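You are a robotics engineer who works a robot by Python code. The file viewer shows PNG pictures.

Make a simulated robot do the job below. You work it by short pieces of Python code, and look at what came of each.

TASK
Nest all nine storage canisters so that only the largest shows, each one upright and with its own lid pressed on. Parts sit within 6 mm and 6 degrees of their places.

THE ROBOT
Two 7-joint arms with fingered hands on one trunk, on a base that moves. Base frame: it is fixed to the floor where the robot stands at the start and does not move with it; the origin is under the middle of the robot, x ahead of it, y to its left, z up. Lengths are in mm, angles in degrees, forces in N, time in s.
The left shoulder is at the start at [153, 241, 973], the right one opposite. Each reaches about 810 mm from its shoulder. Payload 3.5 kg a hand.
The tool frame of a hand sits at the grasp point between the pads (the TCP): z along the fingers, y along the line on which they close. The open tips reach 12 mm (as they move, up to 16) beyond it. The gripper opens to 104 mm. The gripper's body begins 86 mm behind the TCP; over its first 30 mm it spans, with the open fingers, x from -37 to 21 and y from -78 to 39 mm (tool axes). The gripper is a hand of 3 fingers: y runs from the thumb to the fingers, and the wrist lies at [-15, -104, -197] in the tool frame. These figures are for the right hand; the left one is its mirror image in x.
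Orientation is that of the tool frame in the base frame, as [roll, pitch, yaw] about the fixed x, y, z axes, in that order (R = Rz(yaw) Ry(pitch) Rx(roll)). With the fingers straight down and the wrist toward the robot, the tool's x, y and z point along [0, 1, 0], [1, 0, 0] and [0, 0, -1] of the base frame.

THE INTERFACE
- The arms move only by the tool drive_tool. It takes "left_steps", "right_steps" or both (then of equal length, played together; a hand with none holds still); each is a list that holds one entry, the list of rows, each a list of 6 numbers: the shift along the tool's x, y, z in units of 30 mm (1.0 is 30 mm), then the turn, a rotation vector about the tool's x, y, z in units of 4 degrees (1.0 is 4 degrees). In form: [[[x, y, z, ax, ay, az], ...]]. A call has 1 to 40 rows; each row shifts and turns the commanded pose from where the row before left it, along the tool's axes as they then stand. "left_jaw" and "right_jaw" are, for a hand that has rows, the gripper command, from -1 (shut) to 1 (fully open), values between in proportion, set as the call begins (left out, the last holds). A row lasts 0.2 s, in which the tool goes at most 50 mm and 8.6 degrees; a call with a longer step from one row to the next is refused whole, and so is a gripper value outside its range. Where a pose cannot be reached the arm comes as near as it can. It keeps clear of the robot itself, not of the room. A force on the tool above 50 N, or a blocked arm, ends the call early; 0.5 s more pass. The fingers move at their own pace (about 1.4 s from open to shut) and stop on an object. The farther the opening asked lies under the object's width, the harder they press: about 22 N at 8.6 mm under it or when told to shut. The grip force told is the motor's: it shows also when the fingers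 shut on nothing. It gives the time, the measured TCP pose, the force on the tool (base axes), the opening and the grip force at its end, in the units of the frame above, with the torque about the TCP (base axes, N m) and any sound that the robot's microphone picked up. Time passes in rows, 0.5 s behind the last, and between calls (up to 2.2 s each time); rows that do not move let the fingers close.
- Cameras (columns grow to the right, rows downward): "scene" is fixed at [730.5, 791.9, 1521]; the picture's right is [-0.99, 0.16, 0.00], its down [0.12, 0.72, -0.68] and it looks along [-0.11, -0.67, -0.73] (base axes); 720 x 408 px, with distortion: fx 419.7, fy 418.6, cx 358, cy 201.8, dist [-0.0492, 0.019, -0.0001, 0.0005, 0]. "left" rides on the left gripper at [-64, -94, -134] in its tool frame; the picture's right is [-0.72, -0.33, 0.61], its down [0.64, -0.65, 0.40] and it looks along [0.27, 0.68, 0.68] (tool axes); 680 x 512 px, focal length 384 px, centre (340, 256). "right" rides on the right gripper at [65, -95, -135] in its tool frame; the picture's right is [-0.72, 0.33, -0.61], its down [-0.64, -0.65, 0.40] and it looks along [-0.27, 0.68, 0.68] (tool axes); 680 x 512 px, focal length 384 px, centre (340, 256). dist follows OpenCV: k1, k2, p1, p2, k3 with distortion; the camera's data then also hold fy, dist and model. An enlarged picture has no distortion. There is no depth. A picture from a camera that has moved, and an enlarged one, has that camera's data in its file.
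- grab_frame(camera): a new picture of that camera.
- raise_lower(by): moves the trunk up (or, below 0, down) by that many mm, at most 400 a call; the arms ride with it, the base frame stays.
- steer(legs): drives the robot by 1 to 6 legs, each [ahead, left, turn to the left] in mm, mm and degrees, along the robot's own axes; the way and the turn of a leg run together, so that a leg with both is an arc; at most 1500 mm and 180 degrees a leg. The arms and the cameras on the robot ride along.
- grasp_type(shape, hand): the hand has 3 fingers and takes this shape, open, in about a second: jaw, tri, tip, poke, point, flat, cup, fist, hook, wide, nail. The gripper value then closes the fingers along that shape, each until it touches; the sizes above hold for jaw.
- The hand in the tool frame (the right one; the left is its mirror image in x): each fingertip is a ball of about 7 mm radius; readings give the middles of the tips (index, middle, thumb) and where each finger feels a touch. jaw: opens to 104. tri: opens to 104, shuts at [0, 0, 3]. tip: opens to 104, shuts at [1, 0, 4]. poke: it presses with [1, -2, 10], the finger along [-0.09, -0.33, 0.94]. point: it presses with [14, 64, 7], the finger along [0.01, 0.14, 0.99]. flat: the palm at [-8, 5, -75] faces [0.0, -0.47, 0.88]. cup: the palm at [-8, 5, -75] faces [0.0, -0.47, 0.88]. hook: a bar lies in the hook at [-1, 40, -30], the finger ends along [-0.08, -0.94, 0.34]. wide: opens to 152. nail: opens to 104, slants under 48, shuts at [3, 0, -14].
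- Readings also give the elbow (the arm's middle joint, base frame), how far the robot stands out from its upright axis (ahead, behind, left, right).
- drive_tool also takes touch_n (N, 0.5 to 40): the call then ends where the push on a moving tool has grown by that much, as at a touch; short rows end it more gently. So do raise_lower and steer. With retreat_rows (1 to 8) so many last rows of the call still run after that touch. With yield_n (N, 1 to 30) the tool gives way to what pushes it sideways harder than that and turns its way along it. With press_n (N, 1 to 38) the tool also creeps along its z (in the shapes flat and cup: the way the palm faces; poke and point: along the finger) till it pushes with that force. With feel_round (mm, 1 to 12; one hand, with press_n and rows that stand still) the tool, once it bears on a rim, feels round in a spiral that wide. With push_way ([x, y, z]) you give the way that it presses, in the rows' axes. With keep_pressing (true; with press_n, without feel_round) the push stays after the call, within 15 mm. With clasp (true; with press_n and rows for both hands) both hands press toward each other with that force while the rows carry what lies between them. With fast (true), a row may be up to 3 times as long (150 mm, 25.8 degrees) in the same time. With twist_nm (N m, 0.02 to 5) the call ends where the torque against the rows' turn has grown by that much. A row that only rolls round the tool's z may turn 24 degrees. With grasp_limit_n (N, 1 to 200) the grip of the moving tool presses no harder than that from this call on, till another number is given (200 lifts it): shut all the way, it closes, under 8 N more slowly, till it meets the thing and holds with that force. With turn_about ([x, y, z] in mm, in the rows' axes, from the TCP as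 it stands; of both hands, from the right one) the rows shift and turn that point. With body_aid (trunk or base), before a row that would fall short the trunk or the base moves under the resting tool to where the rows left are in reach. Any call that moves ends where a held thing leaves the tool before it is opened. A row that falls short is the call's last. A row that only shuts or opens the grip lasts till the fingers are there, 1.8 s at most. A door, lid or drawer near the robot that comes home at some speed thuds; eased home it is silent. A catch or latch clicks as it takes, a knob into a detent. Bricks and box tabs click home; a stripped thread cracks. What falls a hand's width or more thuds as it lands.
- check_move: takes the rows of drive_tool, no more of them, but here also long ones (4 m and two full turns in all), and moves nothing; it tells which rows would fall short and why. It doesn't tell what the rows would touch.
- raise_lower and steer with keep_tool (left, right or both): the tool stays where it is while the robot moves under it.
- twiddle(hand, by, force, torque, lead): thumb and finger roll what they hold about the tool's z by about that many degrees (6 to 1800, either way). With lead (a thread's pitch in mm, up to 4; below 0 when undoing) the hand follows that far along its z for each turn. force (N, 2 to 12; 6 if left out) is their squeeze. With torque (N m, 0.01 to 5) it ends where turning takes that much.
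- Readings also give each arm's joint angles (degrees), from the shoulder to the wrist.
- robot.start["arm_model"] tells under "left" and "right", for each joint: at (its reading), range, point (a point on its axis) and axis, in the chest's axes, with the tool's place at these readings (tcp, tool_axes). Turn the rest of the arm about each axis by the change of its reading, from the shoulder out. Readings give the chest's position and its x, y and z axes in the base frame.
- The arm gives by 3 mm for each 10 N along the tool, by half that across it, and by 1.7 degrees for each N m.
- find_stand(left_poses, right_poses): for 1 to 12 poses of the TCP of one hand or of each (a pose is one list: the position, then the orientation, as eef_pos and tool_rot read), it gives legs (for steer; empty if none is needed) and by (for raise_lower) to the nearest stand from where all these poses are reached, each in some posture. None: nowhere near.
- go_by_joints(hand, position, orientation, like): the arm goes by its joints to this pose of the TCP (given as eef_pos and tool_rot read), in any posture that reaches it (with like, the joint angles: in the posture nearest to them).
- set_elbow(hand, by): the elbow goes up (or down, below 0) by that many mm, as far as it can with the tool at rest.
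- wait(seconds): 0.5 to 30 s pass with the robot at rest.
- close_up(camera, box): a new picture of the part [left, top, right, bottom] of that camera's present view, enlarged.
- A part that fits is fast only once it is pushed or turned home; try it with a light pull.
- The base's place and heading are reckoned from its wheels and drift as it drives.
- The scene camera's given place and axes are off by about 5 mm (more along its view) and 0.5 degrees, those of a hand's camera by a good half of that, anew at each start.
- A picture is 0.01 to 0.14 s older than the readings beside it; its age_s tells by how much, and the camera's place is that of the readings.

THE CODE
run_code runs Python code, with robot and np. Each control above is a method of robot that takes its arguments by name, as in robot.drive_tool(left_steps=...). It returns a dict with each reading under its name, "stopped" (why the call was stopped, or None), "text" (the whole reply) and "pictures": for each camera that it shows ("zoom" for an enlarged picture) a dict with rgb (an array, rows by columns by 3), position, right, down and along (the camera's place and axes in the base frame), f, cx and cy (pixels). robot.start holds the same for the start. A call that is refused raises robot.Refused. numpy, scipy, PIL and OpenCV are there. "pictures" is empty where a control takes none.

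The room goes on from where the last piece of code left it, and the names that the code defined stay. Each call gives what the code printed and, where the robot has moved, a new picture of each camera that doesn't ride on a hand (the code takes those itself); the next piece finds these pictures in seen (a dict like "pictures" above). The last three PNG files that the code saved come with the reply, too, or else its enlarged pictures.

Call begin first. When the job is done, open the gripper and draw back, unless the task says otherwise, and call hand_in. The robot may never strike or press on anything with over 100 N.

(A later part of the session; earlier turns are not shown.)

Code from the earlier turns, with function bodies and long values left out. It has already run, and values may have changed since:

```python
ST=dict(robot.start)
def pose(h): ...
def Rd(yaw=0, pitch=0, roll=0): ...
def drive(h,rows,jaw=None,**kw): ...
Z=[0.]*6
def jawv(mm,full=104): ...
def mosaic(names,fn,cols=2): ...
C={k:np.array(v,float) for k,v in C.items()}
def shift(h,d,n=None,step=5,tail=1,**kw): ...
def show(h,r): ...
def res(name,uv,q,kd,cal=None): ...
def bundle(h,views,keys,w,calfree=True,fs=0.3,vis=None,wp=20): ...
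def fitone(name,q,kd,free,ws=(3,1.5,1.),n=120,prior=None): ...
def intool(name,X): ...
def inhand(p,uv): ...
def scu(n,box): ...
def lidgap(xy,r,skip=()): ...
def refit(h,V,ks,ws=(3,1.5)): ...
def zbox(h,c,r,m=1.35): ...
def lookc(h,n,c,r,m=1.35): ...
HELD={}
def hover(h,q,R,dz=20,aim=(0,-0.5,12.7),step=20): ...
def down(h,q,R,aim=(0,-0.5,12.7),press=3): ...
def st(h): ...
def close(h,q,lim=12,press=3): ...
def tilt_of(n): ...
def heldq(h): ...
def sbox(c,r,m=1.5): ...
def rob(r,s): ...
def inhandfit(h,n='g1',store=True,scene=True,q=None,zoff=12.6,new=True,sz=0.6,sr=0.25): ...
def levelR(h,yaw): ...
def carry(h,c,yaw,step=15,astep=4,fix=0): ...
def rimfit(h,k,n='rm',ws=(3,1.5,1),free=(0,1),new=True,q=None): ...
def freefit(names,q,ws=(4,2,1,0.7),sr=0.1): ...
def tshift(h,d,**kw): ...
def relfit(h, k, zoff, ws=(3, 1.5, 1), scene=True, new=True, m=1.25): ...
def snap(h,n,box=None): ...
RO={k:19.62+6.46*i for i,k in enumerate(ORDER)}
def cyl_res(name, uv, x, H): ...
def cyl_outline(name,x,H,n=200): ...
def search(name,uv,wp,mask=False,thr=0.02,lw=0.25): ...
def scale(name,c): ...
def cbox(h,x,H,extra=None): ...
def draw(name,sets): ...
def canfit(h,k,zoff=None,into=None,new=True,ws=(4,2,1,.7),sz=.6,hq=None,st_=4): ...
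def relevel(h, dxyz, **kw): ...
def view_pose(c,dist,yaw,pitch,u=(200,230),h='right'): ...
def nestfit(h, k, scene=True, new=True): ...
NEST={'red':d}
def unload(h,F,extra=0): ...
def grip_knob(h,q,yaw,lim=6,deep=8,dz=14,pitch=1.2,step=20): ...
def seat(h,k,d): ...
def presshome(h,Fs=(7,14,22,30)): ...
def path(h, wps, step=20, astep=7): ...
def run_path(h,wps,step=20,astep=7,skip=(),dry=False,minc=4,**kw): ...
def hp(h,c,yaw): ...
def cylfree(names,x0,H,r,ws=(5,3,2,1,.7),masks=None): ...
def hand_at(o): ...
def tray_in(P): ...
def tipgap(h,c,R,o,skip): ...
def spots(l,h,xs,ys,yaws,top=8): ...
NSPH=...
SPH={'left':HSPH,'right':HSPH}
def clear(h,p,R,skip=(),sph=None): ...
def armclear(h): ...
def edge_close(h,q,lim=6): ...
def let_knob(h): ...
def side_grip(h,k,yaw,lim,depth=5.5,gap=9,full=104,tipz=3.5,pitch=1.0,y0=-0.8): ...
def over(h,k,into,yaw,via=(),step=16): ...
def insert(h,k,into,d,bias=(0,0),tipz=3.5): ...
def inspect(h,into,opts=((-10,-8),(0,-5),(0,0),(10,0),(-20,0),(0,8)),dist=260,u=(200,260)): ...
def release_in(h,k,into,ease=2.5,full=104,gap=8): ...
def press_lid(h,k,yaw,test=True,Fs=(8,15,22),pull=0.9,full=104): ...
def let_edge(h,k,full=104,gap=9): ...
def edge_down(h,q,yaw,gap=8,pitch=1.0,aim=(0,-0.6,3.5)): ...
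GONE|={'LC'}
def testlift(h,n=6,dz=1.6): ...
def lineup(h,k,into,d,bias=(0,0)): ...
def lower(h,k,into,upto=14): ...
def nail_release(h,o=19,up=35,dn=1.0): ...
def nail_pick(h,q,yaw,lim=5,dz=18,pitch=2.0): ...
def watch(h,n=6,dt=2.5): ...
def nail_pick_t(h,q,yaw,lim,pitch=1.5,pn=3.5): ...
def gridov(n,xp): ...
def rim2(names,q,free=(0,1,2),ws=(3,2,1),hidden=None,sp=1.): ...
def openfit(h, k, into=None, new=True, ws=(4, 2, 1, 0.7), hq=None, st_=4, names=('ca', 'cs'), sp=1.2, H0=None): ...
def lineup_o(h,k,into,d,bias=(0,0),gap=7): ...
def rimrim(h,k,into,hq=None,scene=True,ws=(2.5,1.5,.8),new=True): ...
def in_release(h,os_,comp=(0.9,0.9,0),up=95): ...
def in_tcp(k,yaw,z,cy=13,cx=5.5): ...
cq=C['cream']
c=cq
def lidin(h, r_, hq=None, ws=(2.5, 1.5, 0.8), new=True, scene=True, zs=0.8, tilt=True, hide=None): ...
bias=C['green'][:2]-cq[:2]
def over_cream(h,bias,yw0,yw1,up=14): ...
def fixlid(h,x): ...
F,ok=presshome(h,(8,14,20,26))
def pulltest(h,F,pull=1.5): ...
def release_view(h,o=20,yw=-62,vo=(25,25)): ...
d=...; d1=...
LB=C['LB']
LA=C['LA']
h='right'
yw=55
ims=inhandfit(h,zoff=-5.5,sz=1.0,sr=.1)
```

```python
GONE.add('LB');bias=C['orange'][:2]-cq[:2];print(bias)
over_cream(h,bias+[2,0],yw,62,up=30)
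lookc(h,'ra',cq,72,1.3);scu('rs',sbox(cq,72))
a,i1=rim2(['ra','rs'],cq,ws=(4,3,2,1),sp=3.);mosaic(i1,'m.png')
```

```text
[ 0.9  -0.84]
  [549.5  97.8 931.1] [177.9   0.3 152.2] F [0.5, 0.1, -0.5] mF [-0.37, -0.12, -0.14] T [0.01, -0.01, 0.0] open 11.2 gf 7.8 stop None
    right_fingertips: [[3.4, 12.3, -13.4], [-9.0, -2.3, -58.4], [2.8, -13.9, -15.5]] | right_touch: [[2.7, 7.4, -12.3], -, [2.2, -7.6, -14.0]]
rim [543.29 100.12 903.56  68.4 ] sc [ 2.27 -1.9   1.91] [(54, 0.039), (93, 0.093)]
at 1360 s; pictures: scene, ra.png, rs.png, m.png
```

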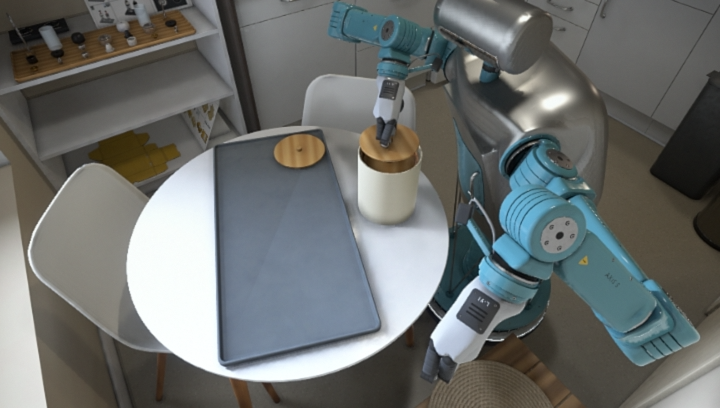

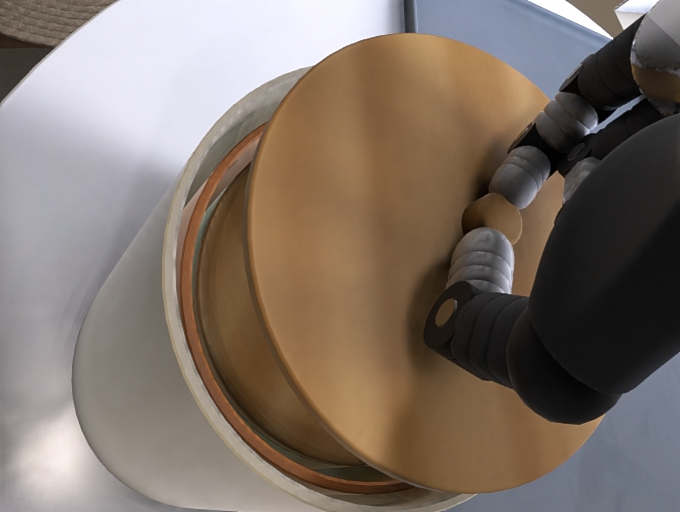

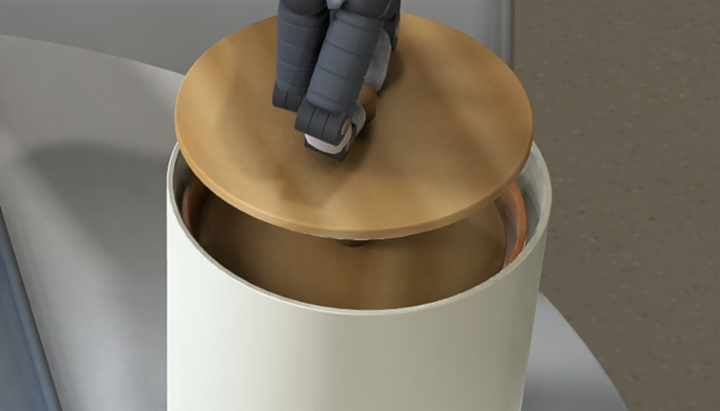

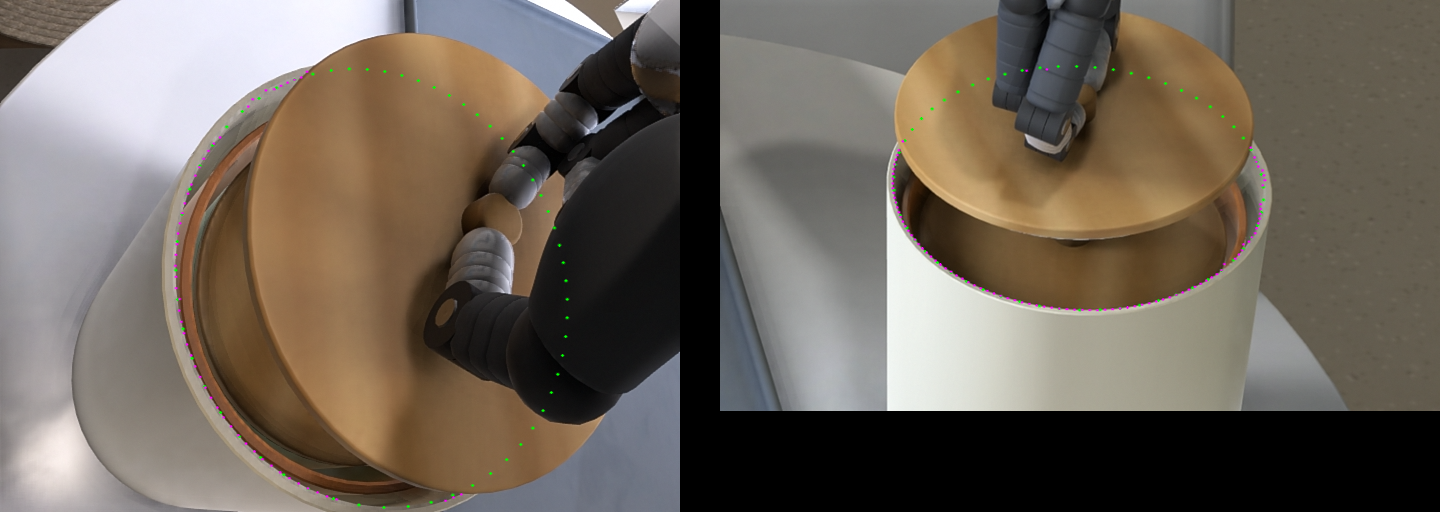

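```python
dl=np.array([543.2,99.8,904.2])-cq[:3]
for k in ('cream','orange','green'):C[k][:3]+=dl
cq=C['cream'];c=cq;SCO=np.array([2.3,-1.6,1.2])
d,x,ims=lidin(h,RO['orange'],ws=(3.5,2,1,.8));fixlid(h,x)
relevel(h,[bias[0]-d[0],bias[1]-d[1],-(d[2]-11)],tail=2)
d,x,i2=lidin(h,RO['orange']);fixlid(h,x);mosaic(ims+i2,'m.png')
```

```text
lid-cream [ 3.48 -0.83 30.5 ] tilt [ 1.06 -0.09] cream [543.3  100.15 903.48] [(136, 47), (173, 87)] sc [ 1.92 -2.38  1.54]
   off [ 2.9  -0.43 -4.8 ]
lid-cream [ 1.41 -1.32 10.  ] tilt [0.07 0.13] cream [543.14  98.98 904.63] [(137, 56), (176, 89)] sc [ 1.51 -1.08  0.51]
   off [ 2.93 -0.44 -4.75]
at 1362 s; pictures: scene, na.png, ns.png, m.png
```

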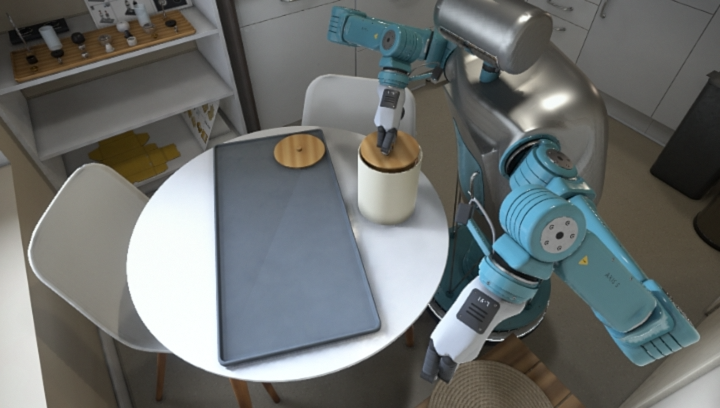

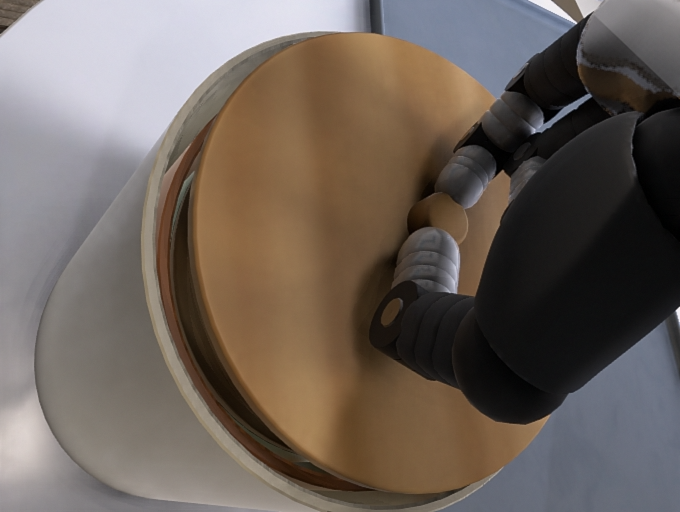

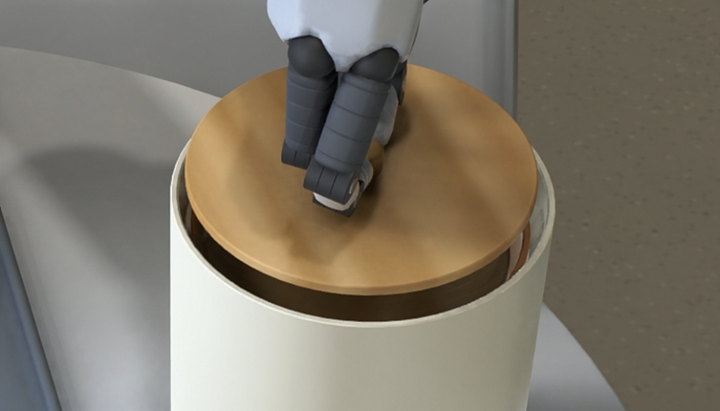

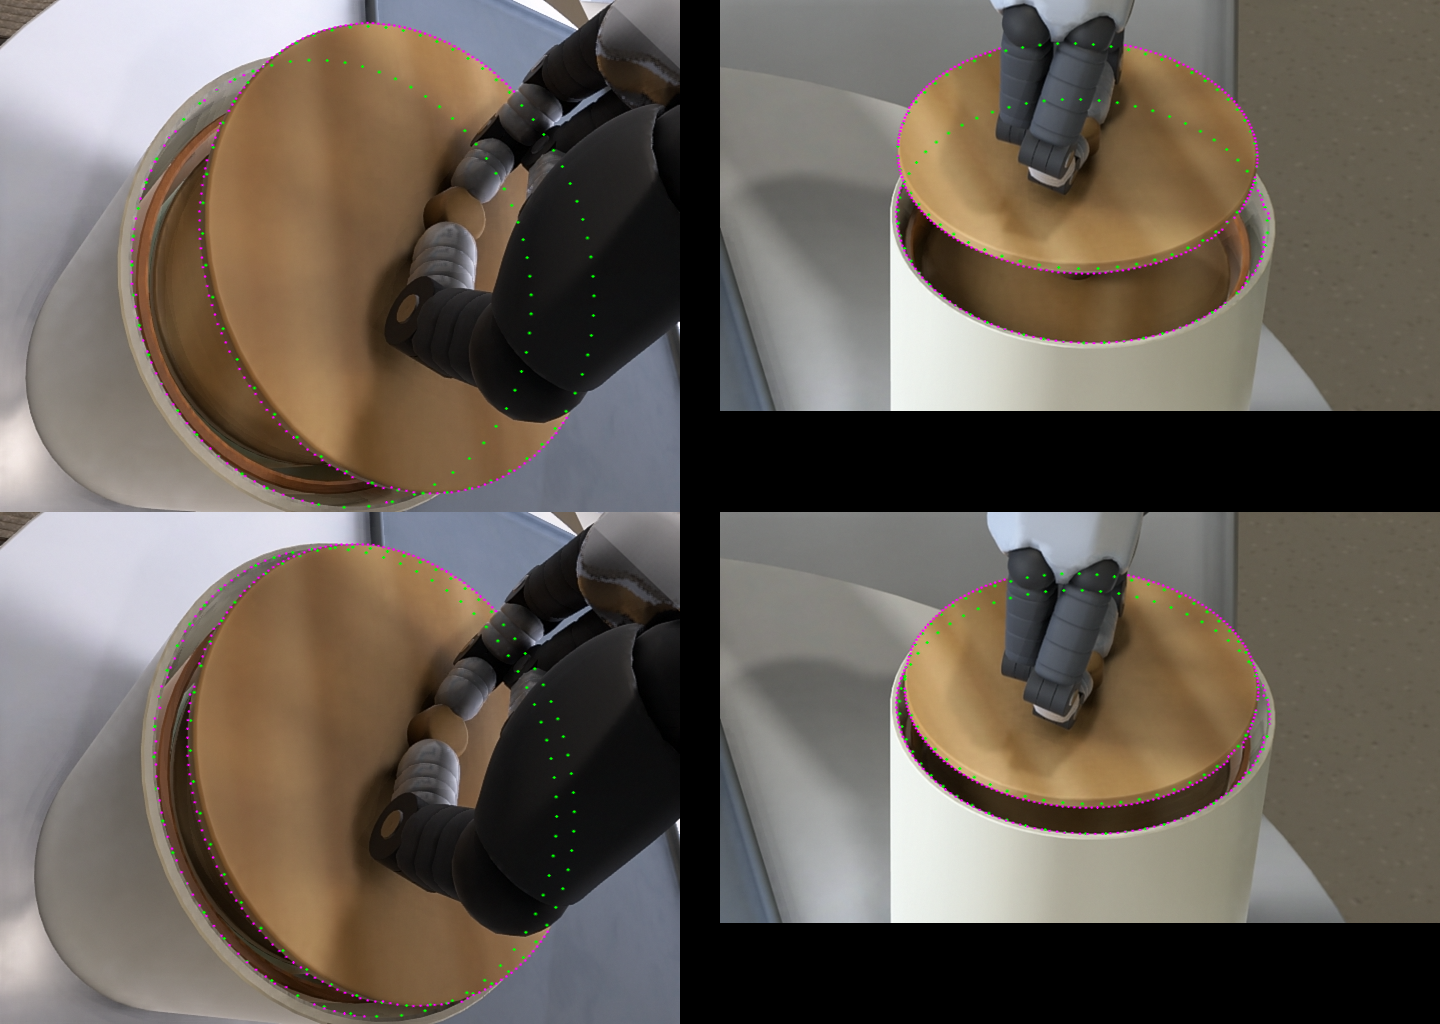

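```python
r=shift(h,[bias[0]-d[0],bias[1]-d[1],0],n=1,tail=0)
r=shift(h,[0,0,-(d[2]+5)],step=2.5,touch_n=2,tail=2);st(h)
d,x,ims=lidin(h,RO['orange'])
if not r['stopped'] and np.linalg.norm(d[:2]-bias)<2.5:
    e=bias-d[:2]
    if np.linalg.norm(e)>0.6:shift(h,[e[0]*.8,e[1]*.8,0],n=1,tail=1)
    r=shift(h,[0,0,-11],step=1.5,touch_n=2,tail=0);st(h)
    r=drive(h,[Z]*6,press_n=3);st(h)
    d,x,ims=lidin(h,RO['orange'])
mosaic(ims,'m.png')
```

```text
[548.1  97.9 894.9] [179.    0.6 152.2] F [0.2, 0.6, -0.4] mF [0.08, 0.21, 0.0] T [0.01, 0.01, 0.01] open 11.2 gf 7.6 stop None
    right_fingertips: [[3.4, 12.3, -13.4], [-9.0, -2.3, -58.4], [3.1, -14.0, -16.1]] | right_touch: [[2.8, 7.1, -11.6], -, [2.7, -7.6, -12.1]]
lid-cream [ 1.16 -0.7  -3.28] tilt [-1.36  0.84] cream [544.2   99.34 902.84] [(132, 98), (98, 144)] sc [ 0.83 -1.99  1.2 ]
  [546.7  98.3 884.9] [179.1   0.7 152.2] F [0.5, -0.5, 0.3] mF [0.08, 0.21, 0.0] T [0.08, 0.0, -0.02] open 11.3 gf 8.4 stop stopped in row 8 (right hand): the force on the tool changed by as much as was asked; the commanded pose now lies on the row's line, as far along as the tool got
    right_fingertips: [[3.4, 12.3, -13.4], [-9.0, -2.3, -58.4], [3.1, -14.0, -16.1]] | right_touch: [[2.8, 7.8, -11.3], -, [1.7, -8.2, -12.7]] | stopped in row 8 (right hand): the force on the tool changed by as much as was asked; the commanded pose now lies on the row's line, as far along as the tool got
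  [546.7  98.4 884.7] [179.    0.6 152.2] F [-0.3, -0.7, 2.3] mF [-0.25, -1.44, 2.23] T [0.06, -0.01, 0.02] open 11.3 gf 8.4 stop None
    right_fingertips: [[3.4, 12.3, -13.4], [-9.0, -2.3, -58.4], [3.1, -14.0, -16.1]] | right_touch: [[2.6, 8.3, -11.0], -, [1.5, -7.9, -13.7]]
lid-cream [  0.98  -0.58 -12.49] tilt [ 0.47 -0.01] cream [544.09 100.15 902.54] [(87, 96), (85, 139)] sc [ 1.18 -2.71  1.6 ]
at 1368 s; pictures: scene, na.png, ns.png, m.png
```

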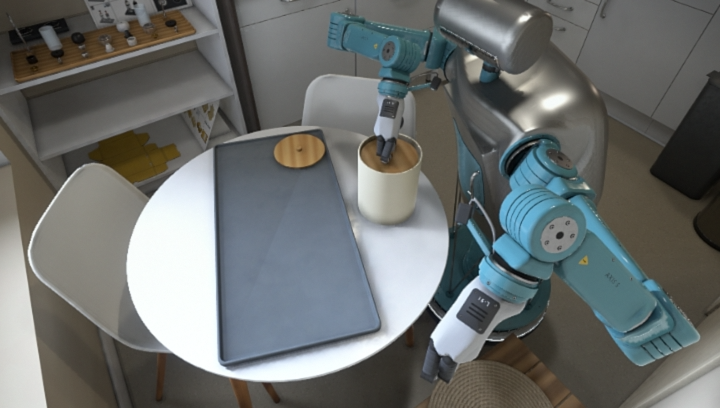

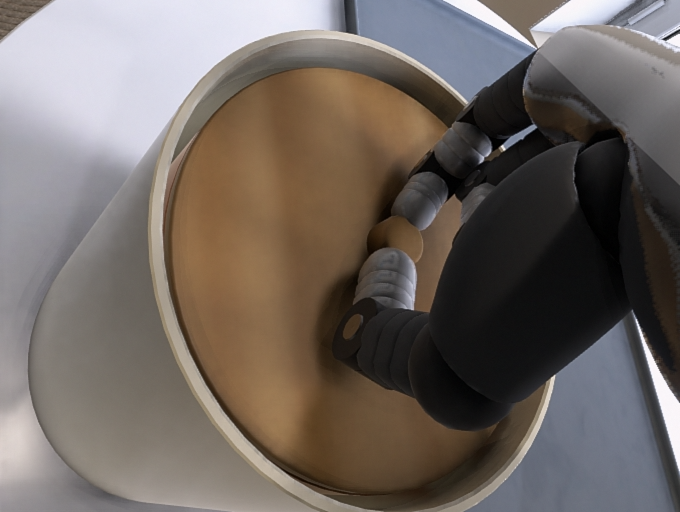

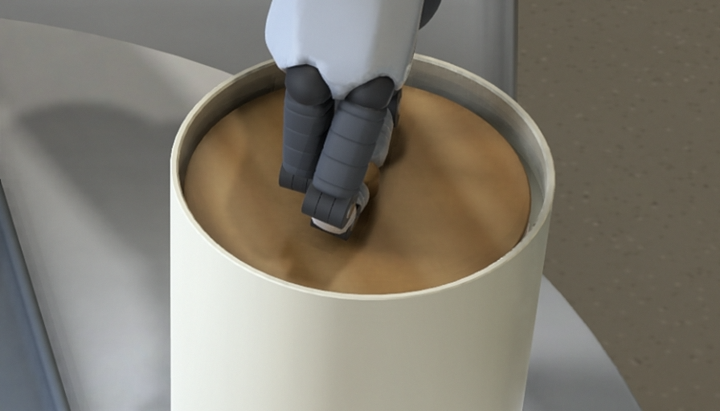

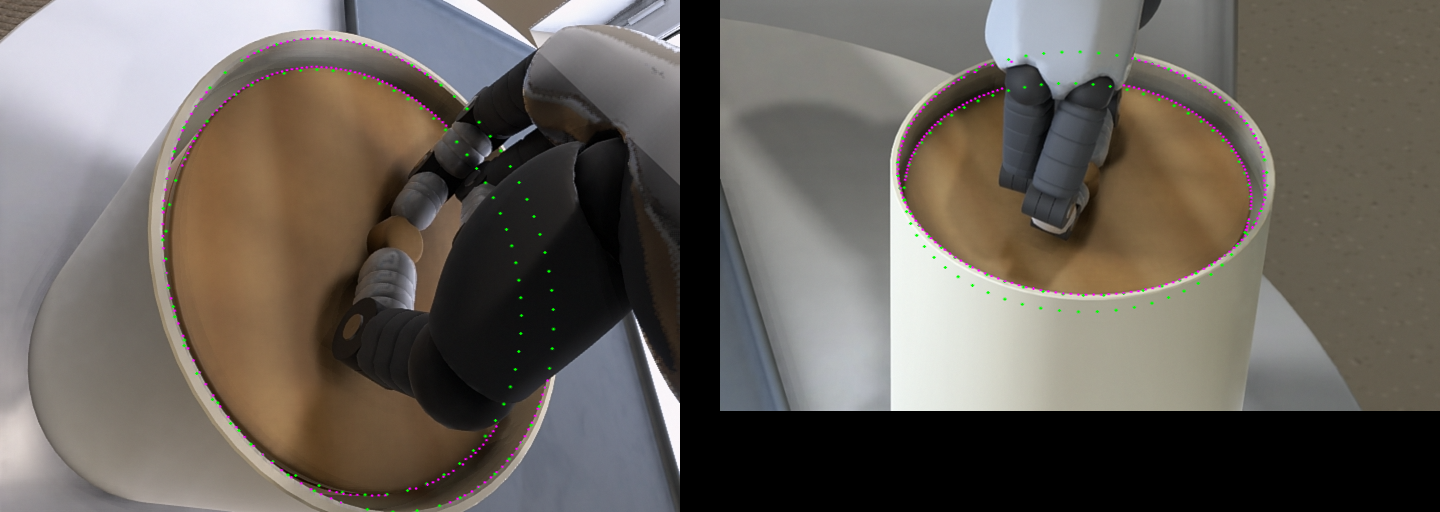

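```python
F,ok=presshome(h,(8,14,20,26));print(F,ok)
if ok:
    pulltest(h,F)
    d,x,ims=lidin(h,RO['orange'],hq=np.r_[cq[:2]+bias,cq[2]-12.8,RO['orange'],0,0]);mosaic(ims,'m.png')
```

```text
[546.8  98.6 884.4] [178.9   0.6 152.1] F [0.7, -1.2, 6.5] mF [0.06, -1.43, 6.51] T [0.08, 0.05, 0.03] open 11.6 gf 7.9 stop None
    right_fingertips: [[3.4, 12.3, -13.4], [-9.0, -2.3, -58.4], [3.2, -13.5, -14.8]] | right_touch: [[4.0, 9.2, -10.1], -, [3.0, -9.7, -11.6]]
  [547.6  98.3 885.6] [178.7   0.6 152.2] F [-0.5, -2.4, 12.5] mF [0.27, -2.42, 12.9] T [0.07, 0.08, 0.01] open 12.3 gf 7.7 stop None
    right_fingertips: [[3.4, 12.3, -13.4], [-9.0, -2.3, -58.4], [3.2, -14.0, -16.0]] | right_touch: [[4.4, 10.3, -9.6], -, [2.4, -10.2, -11.1]]
  [547.5  98.6 885.3] [178.6   0.6 152.2] F [0.4, -3.7, 20.2] mF [-0.15, -3.4, 18.48] T [0.04, 0.08, 0.01] open 12.7 gf 8.3 stop None
    right_fingertips: [[2.7, 12.3, -15.4], [-9.0, -2.3, -58.4], [3.2, -14.0, -16.0]] | right_touch: [[4.3, 10.7, -9.5], -, [2.6, -11.6, -10.3]] | heard: snap
20 True
  [548.3  98.2 885.2] [179.1   0.7 152.2] F [0.8, 0.3, 2.5] mF [0.38, -0.01, 2.65] T [0.07, 0.03, -0.04] open 11.2 gf 8.1 stop None
    right_fingertips: [[3.1, 12.1, -13.6], [-9.0, -2.3, -58.4], [2.5, -14.4, -15.3]] | right_touch: [[3.0, 8.7, -10.8], -, [1.4, -9.4, -12.8]]
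   pull 885.5 [-1.94, 0.59, 0.47] 10.9 None False
   pull 885.6 [-0.89, -0.08, -0.33] 10.9 None False
   pull 886.3 [-0.42, 0.04, -2.01] 10.9 None False
lid-cream [  1.28  -0.13 -12.1 ] tilt [-0.14  0.17] cream [543.58  98.49 902.59] [(105, 92), (85, 138)] sc [ 1.33 -1.66  0.8 ]
at 1379 s; pictures: scene, na.png, ns.png, m.png
```

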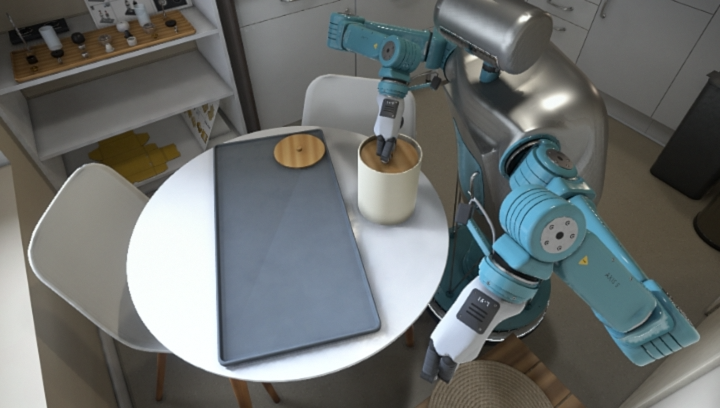

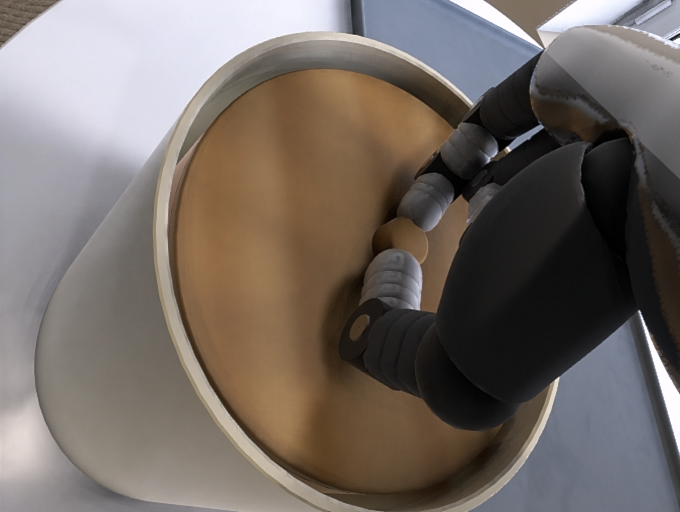

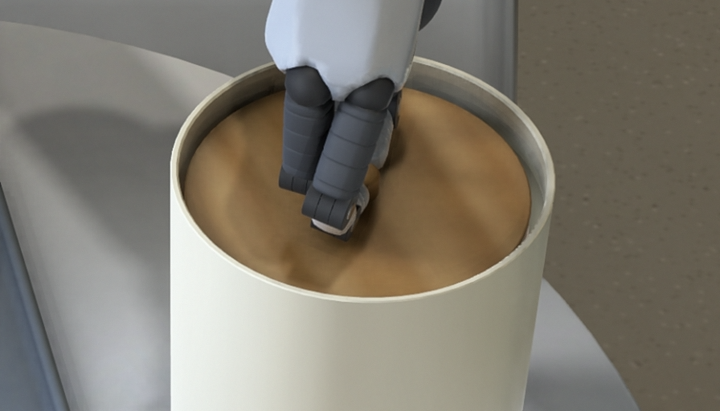

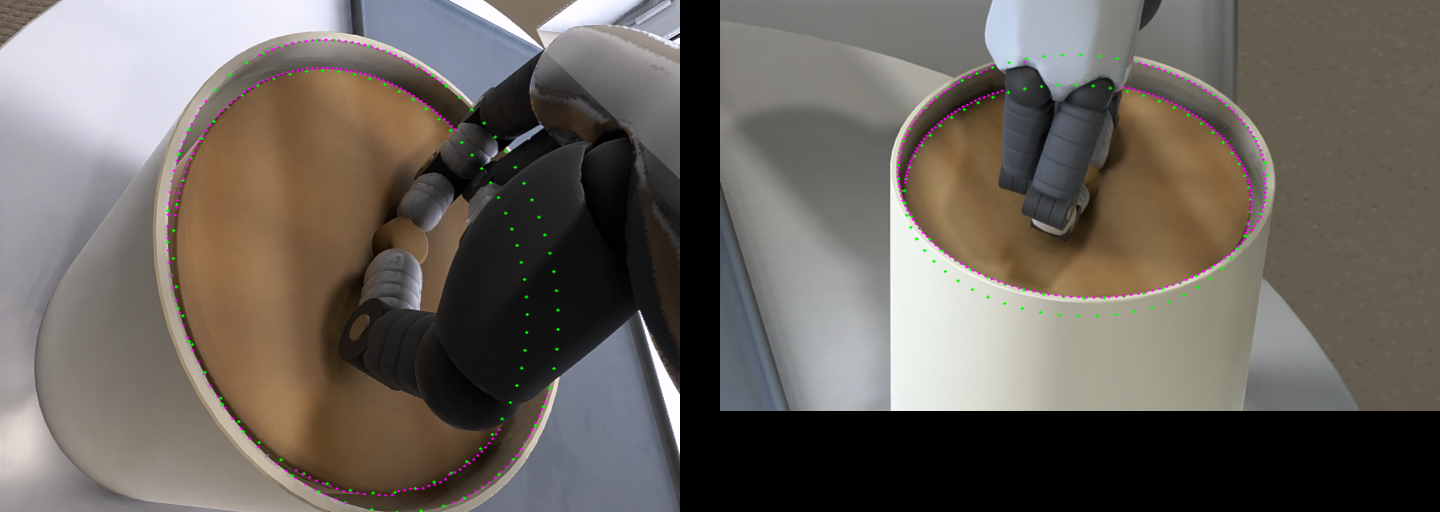

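```python
C['cream'][:3]=[543.6,99.2,903.2];cq=C['cream'];c=cq;SCO=np.array([1.4,-1.9,1.1])
if release_view(h,yw=62,vo=(25,-25)):
    d,x,i0=lidin(h,RO['orange'],hq=np.r_[cq[:2]+bias,cq[2]-12.6,RO['orange'],0,0]);NEST['orange']=d.copy()
    drive(h,[Z]*4,jawv(27));yw=35
    print(clear(h,LA[:3]+[0,0,-5],Rd(yw,1.5)))
    run_path(h,[((720,-100,990),Rd(40,1.5)),((LA[0],LA[1],900),Rd(yw,1.5)),((LA[0],LA[1],770),Rd(yw,1.5))],step=22,minc=12);armclear(h)
    q=nail_pick(h,LA.copy(),yw,lim=8,pitch=1.5)
    shift(h,[0,0,9],step=2,tail=2);st(h)
    ims=inhandfit(h,zoff=-5.3,sz=1.0,sr=.1);mosaic(i0+ims,'m.png')
```

```text
[546.8  98.2 886.5] [179.1   0.6 152.2] F [-0.2, 0.6, 1.4] mF [-0.23, 0.0, 1.11] T [0.01, 0.01, -0.01] open 19.8 gf 0.0 stop None
    right_fingertips: [[3.2, 17.0, -13.6], [-8.9, -4.2, -46.3], [2.9, -16.9, -15.6]] | right_touch: [[5.8, 12.9, -6.8], -, [3.2, -17.2, -7.5]]
rows 8 {} right hand would fall short: row 4, 5, 6, 7, 8 (row 4: the arm would meet the robot's body; short by 15.0 mm and 1.0 degrees; another posture of the arm reaches the last pose; with body_aid the robot looks for a place from which the rows are in reach)
Traceback (most recent call last):
  File "code172", line 2, in <module>
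    if release_view(h,yw=62,vo=(25,-25)):
       ~~~~~~~~~~~~^^^^^^^^^^^^^^^^^^^^^
  File "code166", line 6, in release_view
    p,R=pose(h);run_path(h,[(p+[0,0,40],R),((c[0]+vo[0],c[1]+vo[1],1030),Rd(yw,-10))],step=20,skip=['cream']);drive(h,[Z]*3);return True
                ~~~~~~~~^^^^^^^^^^^^^^^^^^^^^^^^^^^^^^^^^^^^^^^^^^^^^^^^^^^^^^^^^^^^^^^^^^^^^^^^^^^^^^^^^^^^^
  File "code59", line 24, in run_path
    if not ok:raise RuntimeError('path not clear')
              ^^^^^^^^^^^^^^^^^^^^^^^^^^^^^^^^^^^^
RuntimeError: path not clear
at 1385 s; pictures: scene
```

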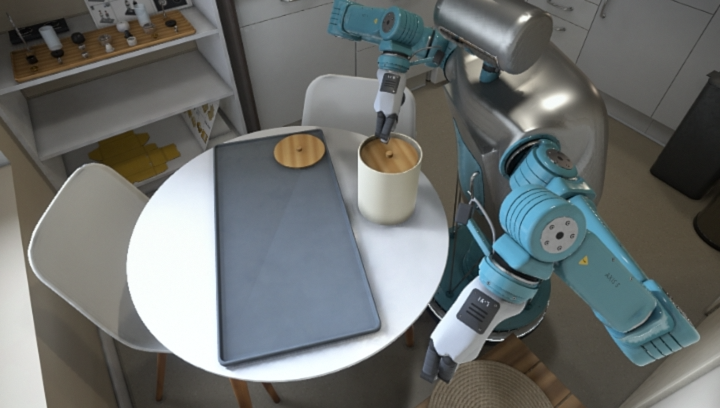

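```python
p,R=pose(h)
run_path(h,[((595,60,975),Rd(62,0))],step=15,skip=['cream']);drive(h,[Z]*3)
d,x,i0=lidin(h,RO['orange'],hq=np.r_[cq[:2]+bias,cq[2]-12.6,RO['orange'],0,0]);NEST['orange']=d.copy()
drive(h,[Z]*4,jawv(27));yw=35
print(clear(h,LA[:3]+[0,0,-5],Rd(yw,1.5)))
run_path(h,[((720,-100,975),Rd(40,1.5)),((LA[0],LA[1],900),Rd(yw,1.5)),((LA[0],LA[1],770),Rd(yw,1.5))],step=22,minc=12);armclear(h)
q=nail_pick(h,LA.copy(),yw,lim=8,pitch=1.5)
shift(h,[0,0,9],step=2,tail=2);st(h)
ims=inhandfit(h,zoff=-5.3,sz=1.0,sr=.1);mosaic(i0+ims,'m.png')
```

```text
lid-cream [  1.23  -0.19 -12.04] tilt [-0.16  0.12] cream [543.45 100.29 904.15] [(177, 150), (108, 157)] sc [ 1.79 -2.12  0.18]
{}
  forearm axis to cream 265.0 elbow [ 481.  -415.9  926.4]
seen [ 745.92 -132.35  744.6    71.3 ] 57 0.148 shift [ 0.71 -0.37]
  second look [-0.57 -0.72 -6.31] 0.108
  [ 748.  -133.9  737.5] [178.5   0.1 125.1] F [0.1, -0.8, 2.3] mF [-0.01, -0.25, 1.51] T [-0.06, 0.07, 0.0] open 27.0 gf 0.1 stop None
    right_fingertips: [[2.1, 20.1, -14.0], [-8.9, -4.2, -46.3], [2.5, -21.7, -14.7]] | right_touch: [-, -, [-0.5, -22.9, -7.0]]
  [ 747.7 -133.6  737.8] [178.5   0.1 125.1] F [-1.6, 0.0, 1.2] mF [-0.37, -0.2, 1.95] T [0.01, 0.02, 0.01] open 10.1 gf 7.8 stop None
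    right_fingertips: [[2.7, 11.5, -12.6], [-7.6, -2.6, -58.5], [3.1, -14.1, -15.7]] | right_touch: [[3.4, 7.5, -10.6], -, [1.6, -8.8, -12.0]]
  [ 747.4 -134.2  745.4] [178.5   0.1 125.1] F [0.2, -0.4, 0.3] mF [0.16, -0.3, -0.76] T [0.02, -0.02, 0.0] open 10.0 gf 8.1 stop None
    right_fingertips: [[2.7, 11.5, -12.6], [-7.6, -2.6, -58.5], [3.1, -14.1, -15.7]] | right_touch: [[2.0, 6.9, -10.8], -, [1.9, -9.6, -12.2]]
held [ 745.65 -132.78  750.21   71.29   -0.49    0.06] [100, 135] 0.025 off [ 2.52 -0.93 -4.66] sc [ 0.1  -0.52  0.8 ]
at 1403 s; pictures: scene, g1.png, g1s.png, m.png
```

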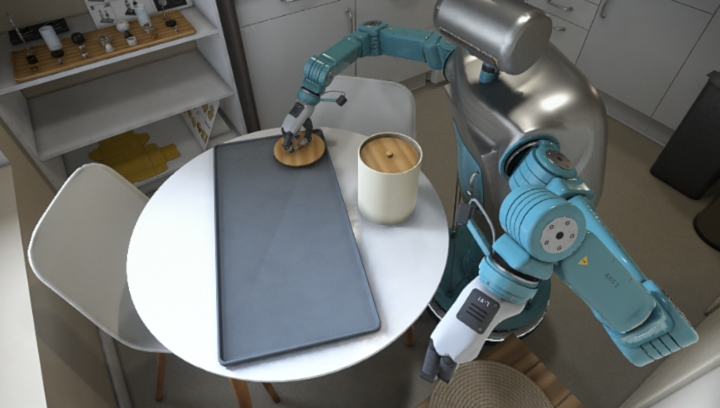

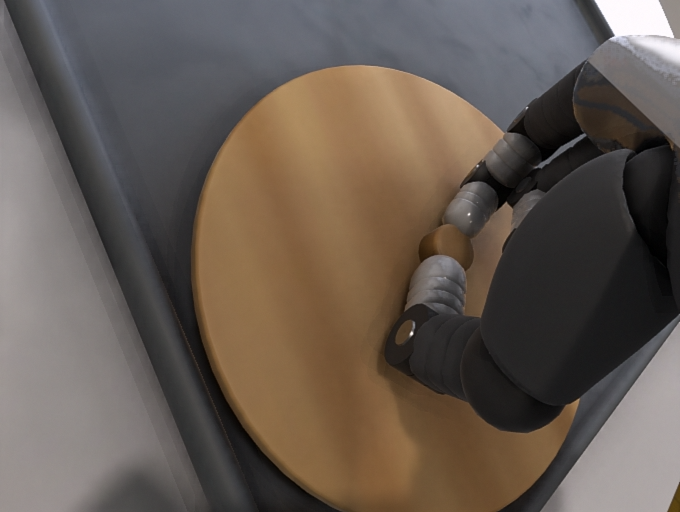

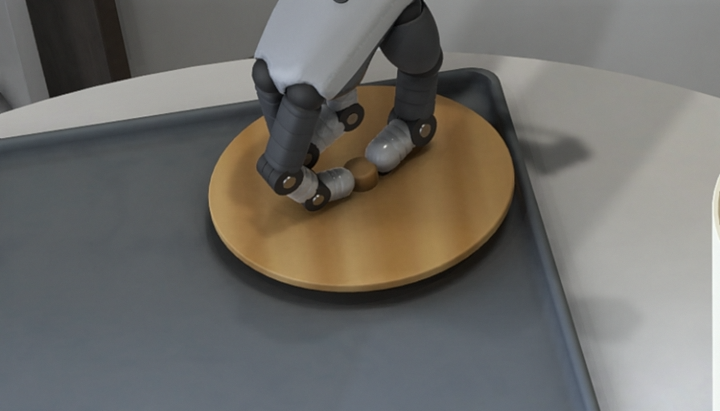

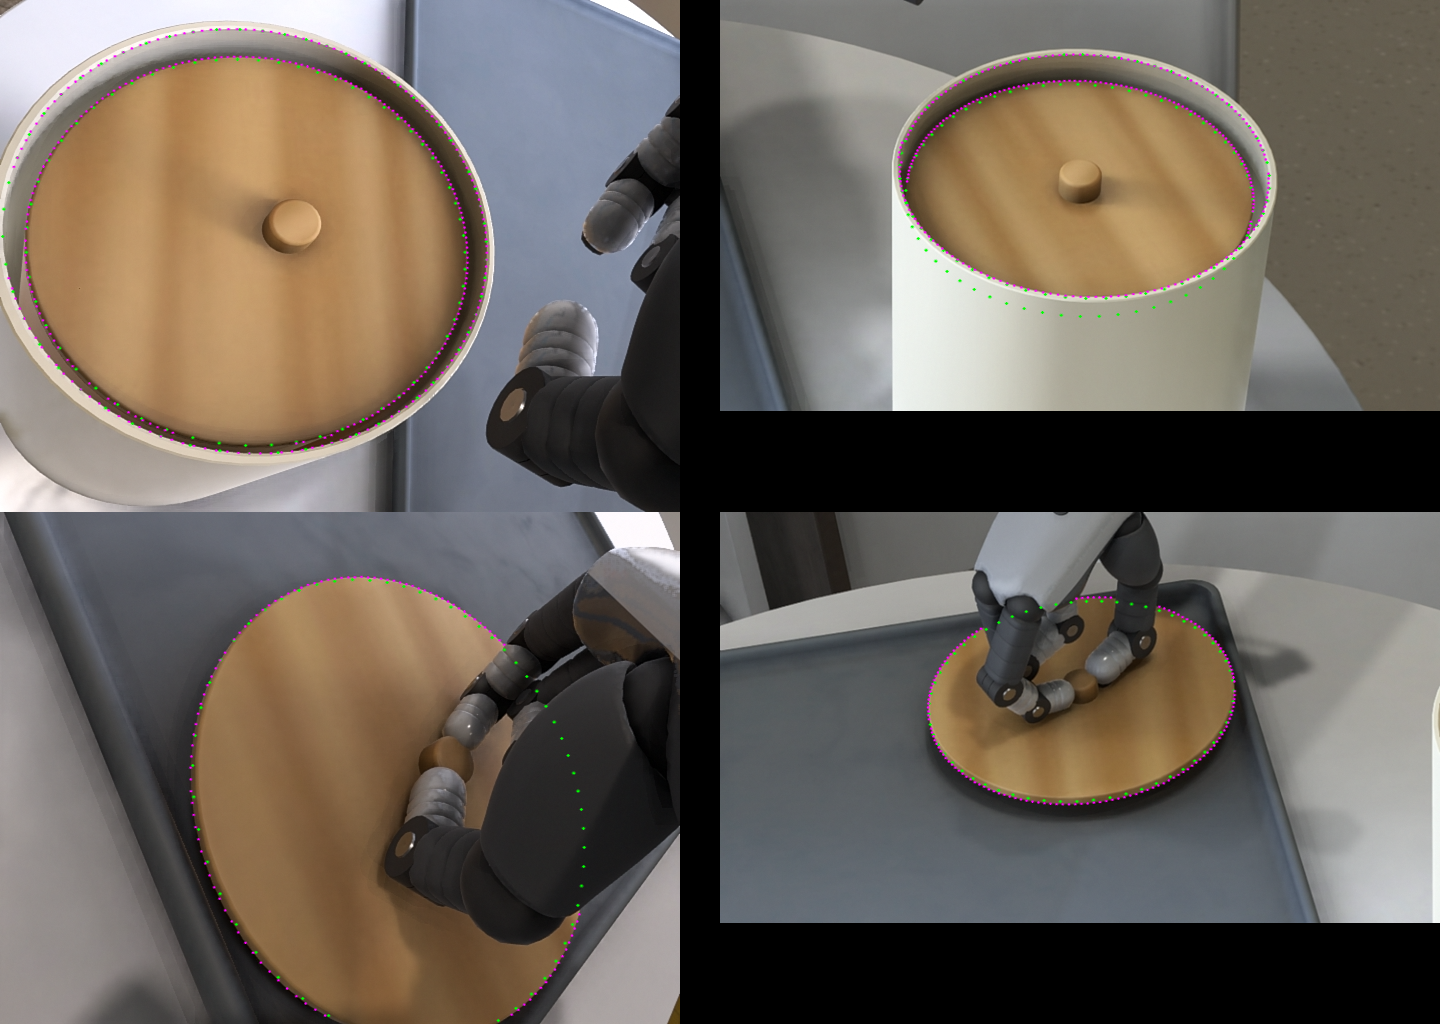

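```python
GONE.add('LA');bias=np.zeros(2)
over_cream(h,bias,yw,62,up=28)
d,x,ims=lidin(h,RO['cream'],ws=(3.5,2,1,.8));fixlid(h,x)
relevel(h,[-d[0],-d[1],-(d[2]-15)],tail=2)
d,x,i2=lidin(h,RO['cream']);fixlid(h,x);mosaic(ims+i2,'m.png')
```

```text
[547.2 100.  926.7] [178.4  -0.2 151.6] F [0.4, 0.4, -0.2] mF [-0.2, 0.15, -0.3] T [0.02, 0.04, 0.02] open 10.0 gf 8.2 stop None
    right_fingertips: [[2.7, 11.5, -12.6], [-7.6, -2.6, -58.5], [3.1, -14.1, -15.7]] | right_touch: [[2.5, 6.7, -11.0], -, [2.3, -9.4, -11.2]]
lid-cream [ 1.76  0.56 27.53] tilt [-0.19  0.54] cream [544.44  99.35 903.9 ] [(120, 26), (177, 77)] sc [ 0.83 -1.67  0.6 ]
   off [ 2.49 -0.81 -4.3 ]
lid-cream [ 0.49  0.14 14.97] tilt [-0.2   0.11] cream [544.07  99.43 903.55] [(115, 10), (173, 62)] sc [ 1.29 -1.93  0.86]
   off [ 2.45 -0.82 -4.37]
at 1413 s; pictures: scene, na.png, ns.png, m.png
```

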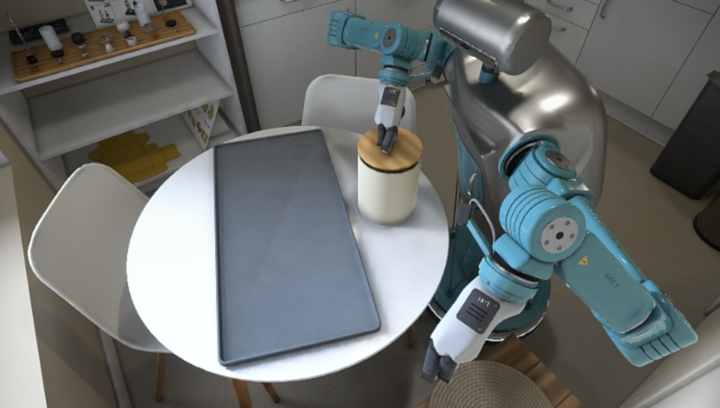

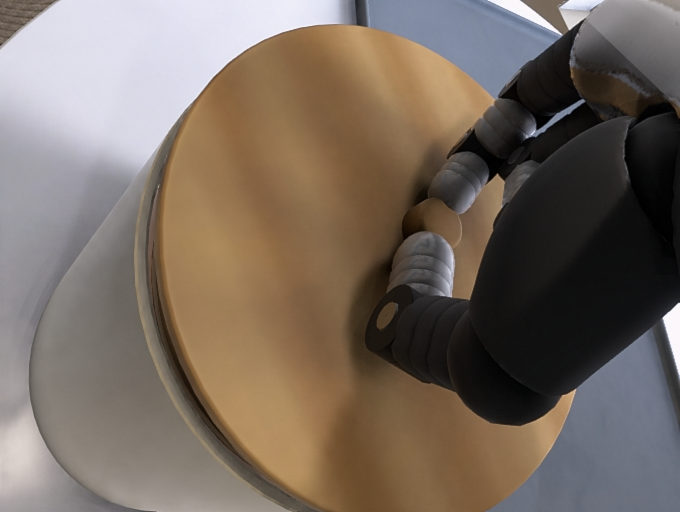

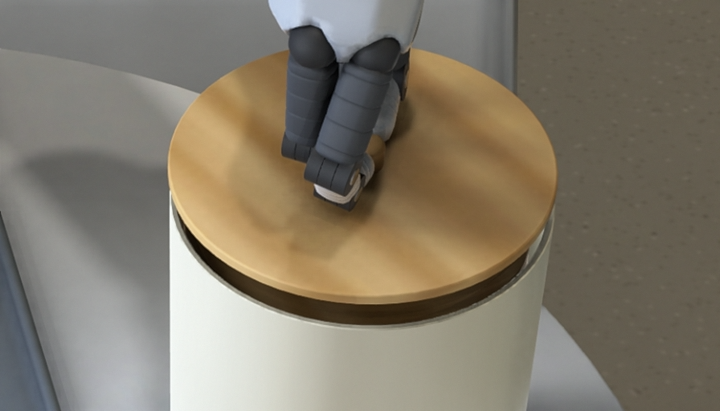

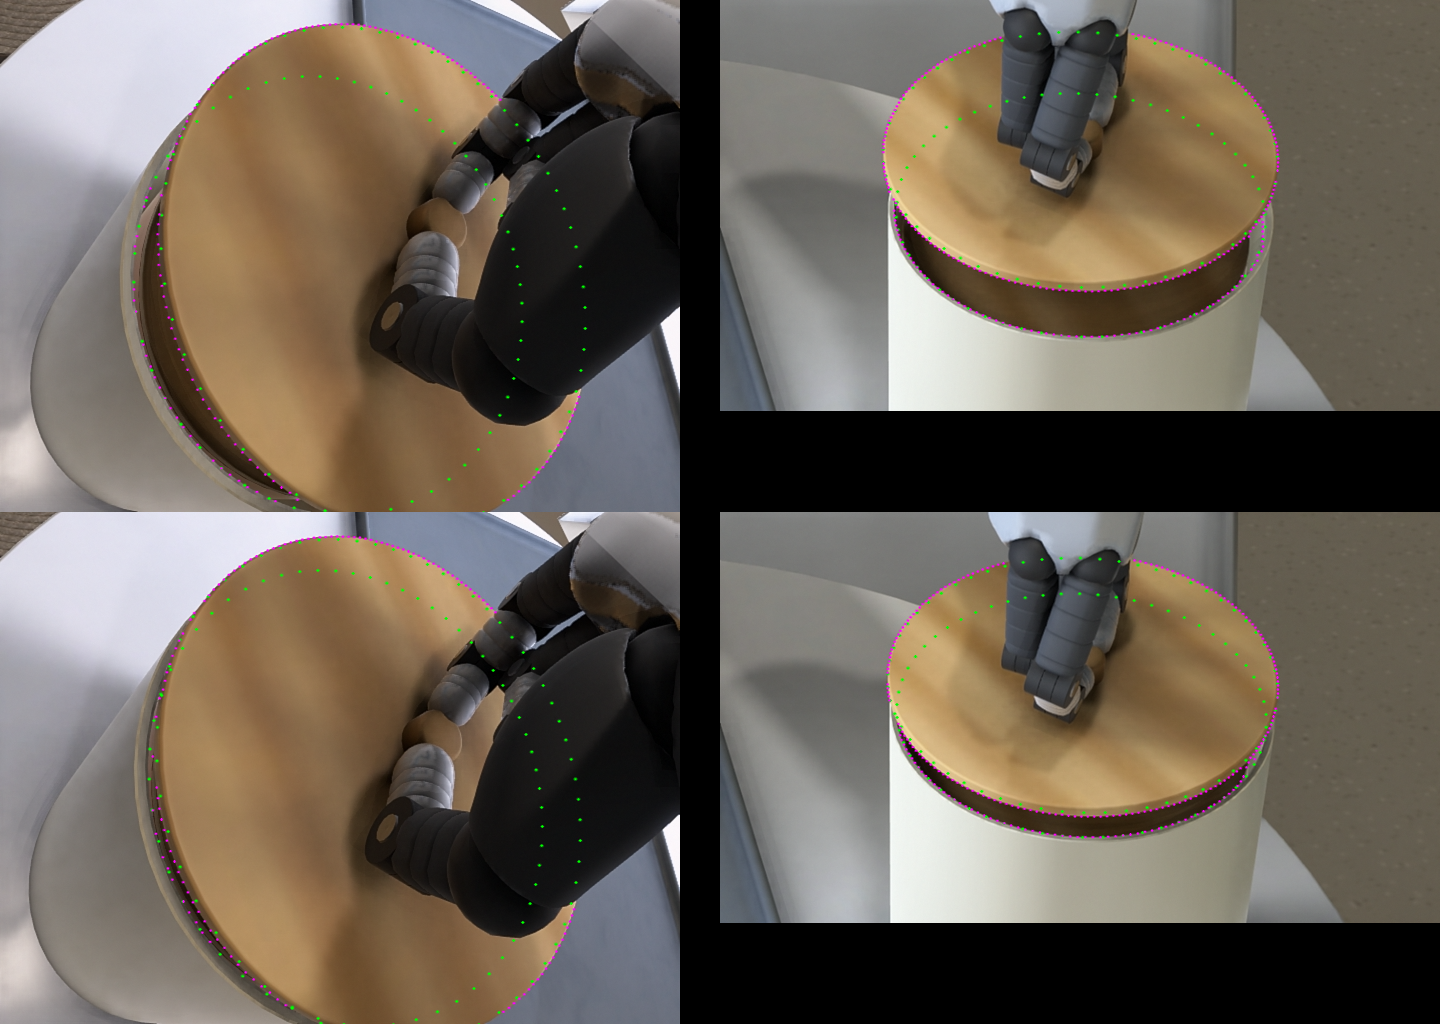

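```python
C['cream'][:3]=[544.0,99.4,903.5];cq=C['cream']
seat(h,'cream',d)
```

```text
[545.5  99.2 902. ] [177.7   0.  151.7] F [-0.1, 1.0, 0.6] mF [0.22, 0.13, -0.34] T [-0.01, 0.05, 0.0] open 10.0 gf 8.4 stop stopped in row 7 (right hand): the force on the tool changed by as much as was asked; the commanded pose now lies on the row's line, as far along as the tool got
    right_fingertips: [[3.2, 10.8, -12.5], [-7.0, -2.3, -59.7], [3.1, -14.1, -15.7]] | right_touch: [[3.0, 6.8, -10.2], -, [3.0, -9.5, -12.3]] | stopped in row 7 (right hand): the force on the tool changed by as much as was asked; the commanded pose now lies on the row's line, as far along as the tool got
  [545.5  99.3 901.9] [177.7   0.  151.7] F [0.2, -0.6, 2.1] mF [0.38, -0.39, 2.11] T [-0.03, 0.01, 0.0] open 10.0 gf 8.5 stop None
    right_fingertips: [[3.2, 10.8, -12.5], [-7.0, -2.3, -59.7], [3.1, -14.1, -15.7]] | right_touch: [[1.6, 6.2, -10.8], -, [1.7, -9.6, -11.0]]
lid above rim [-1.13  0.19  2.73]
at 1417 s; pictures: scene, t1.png, s1.png
```

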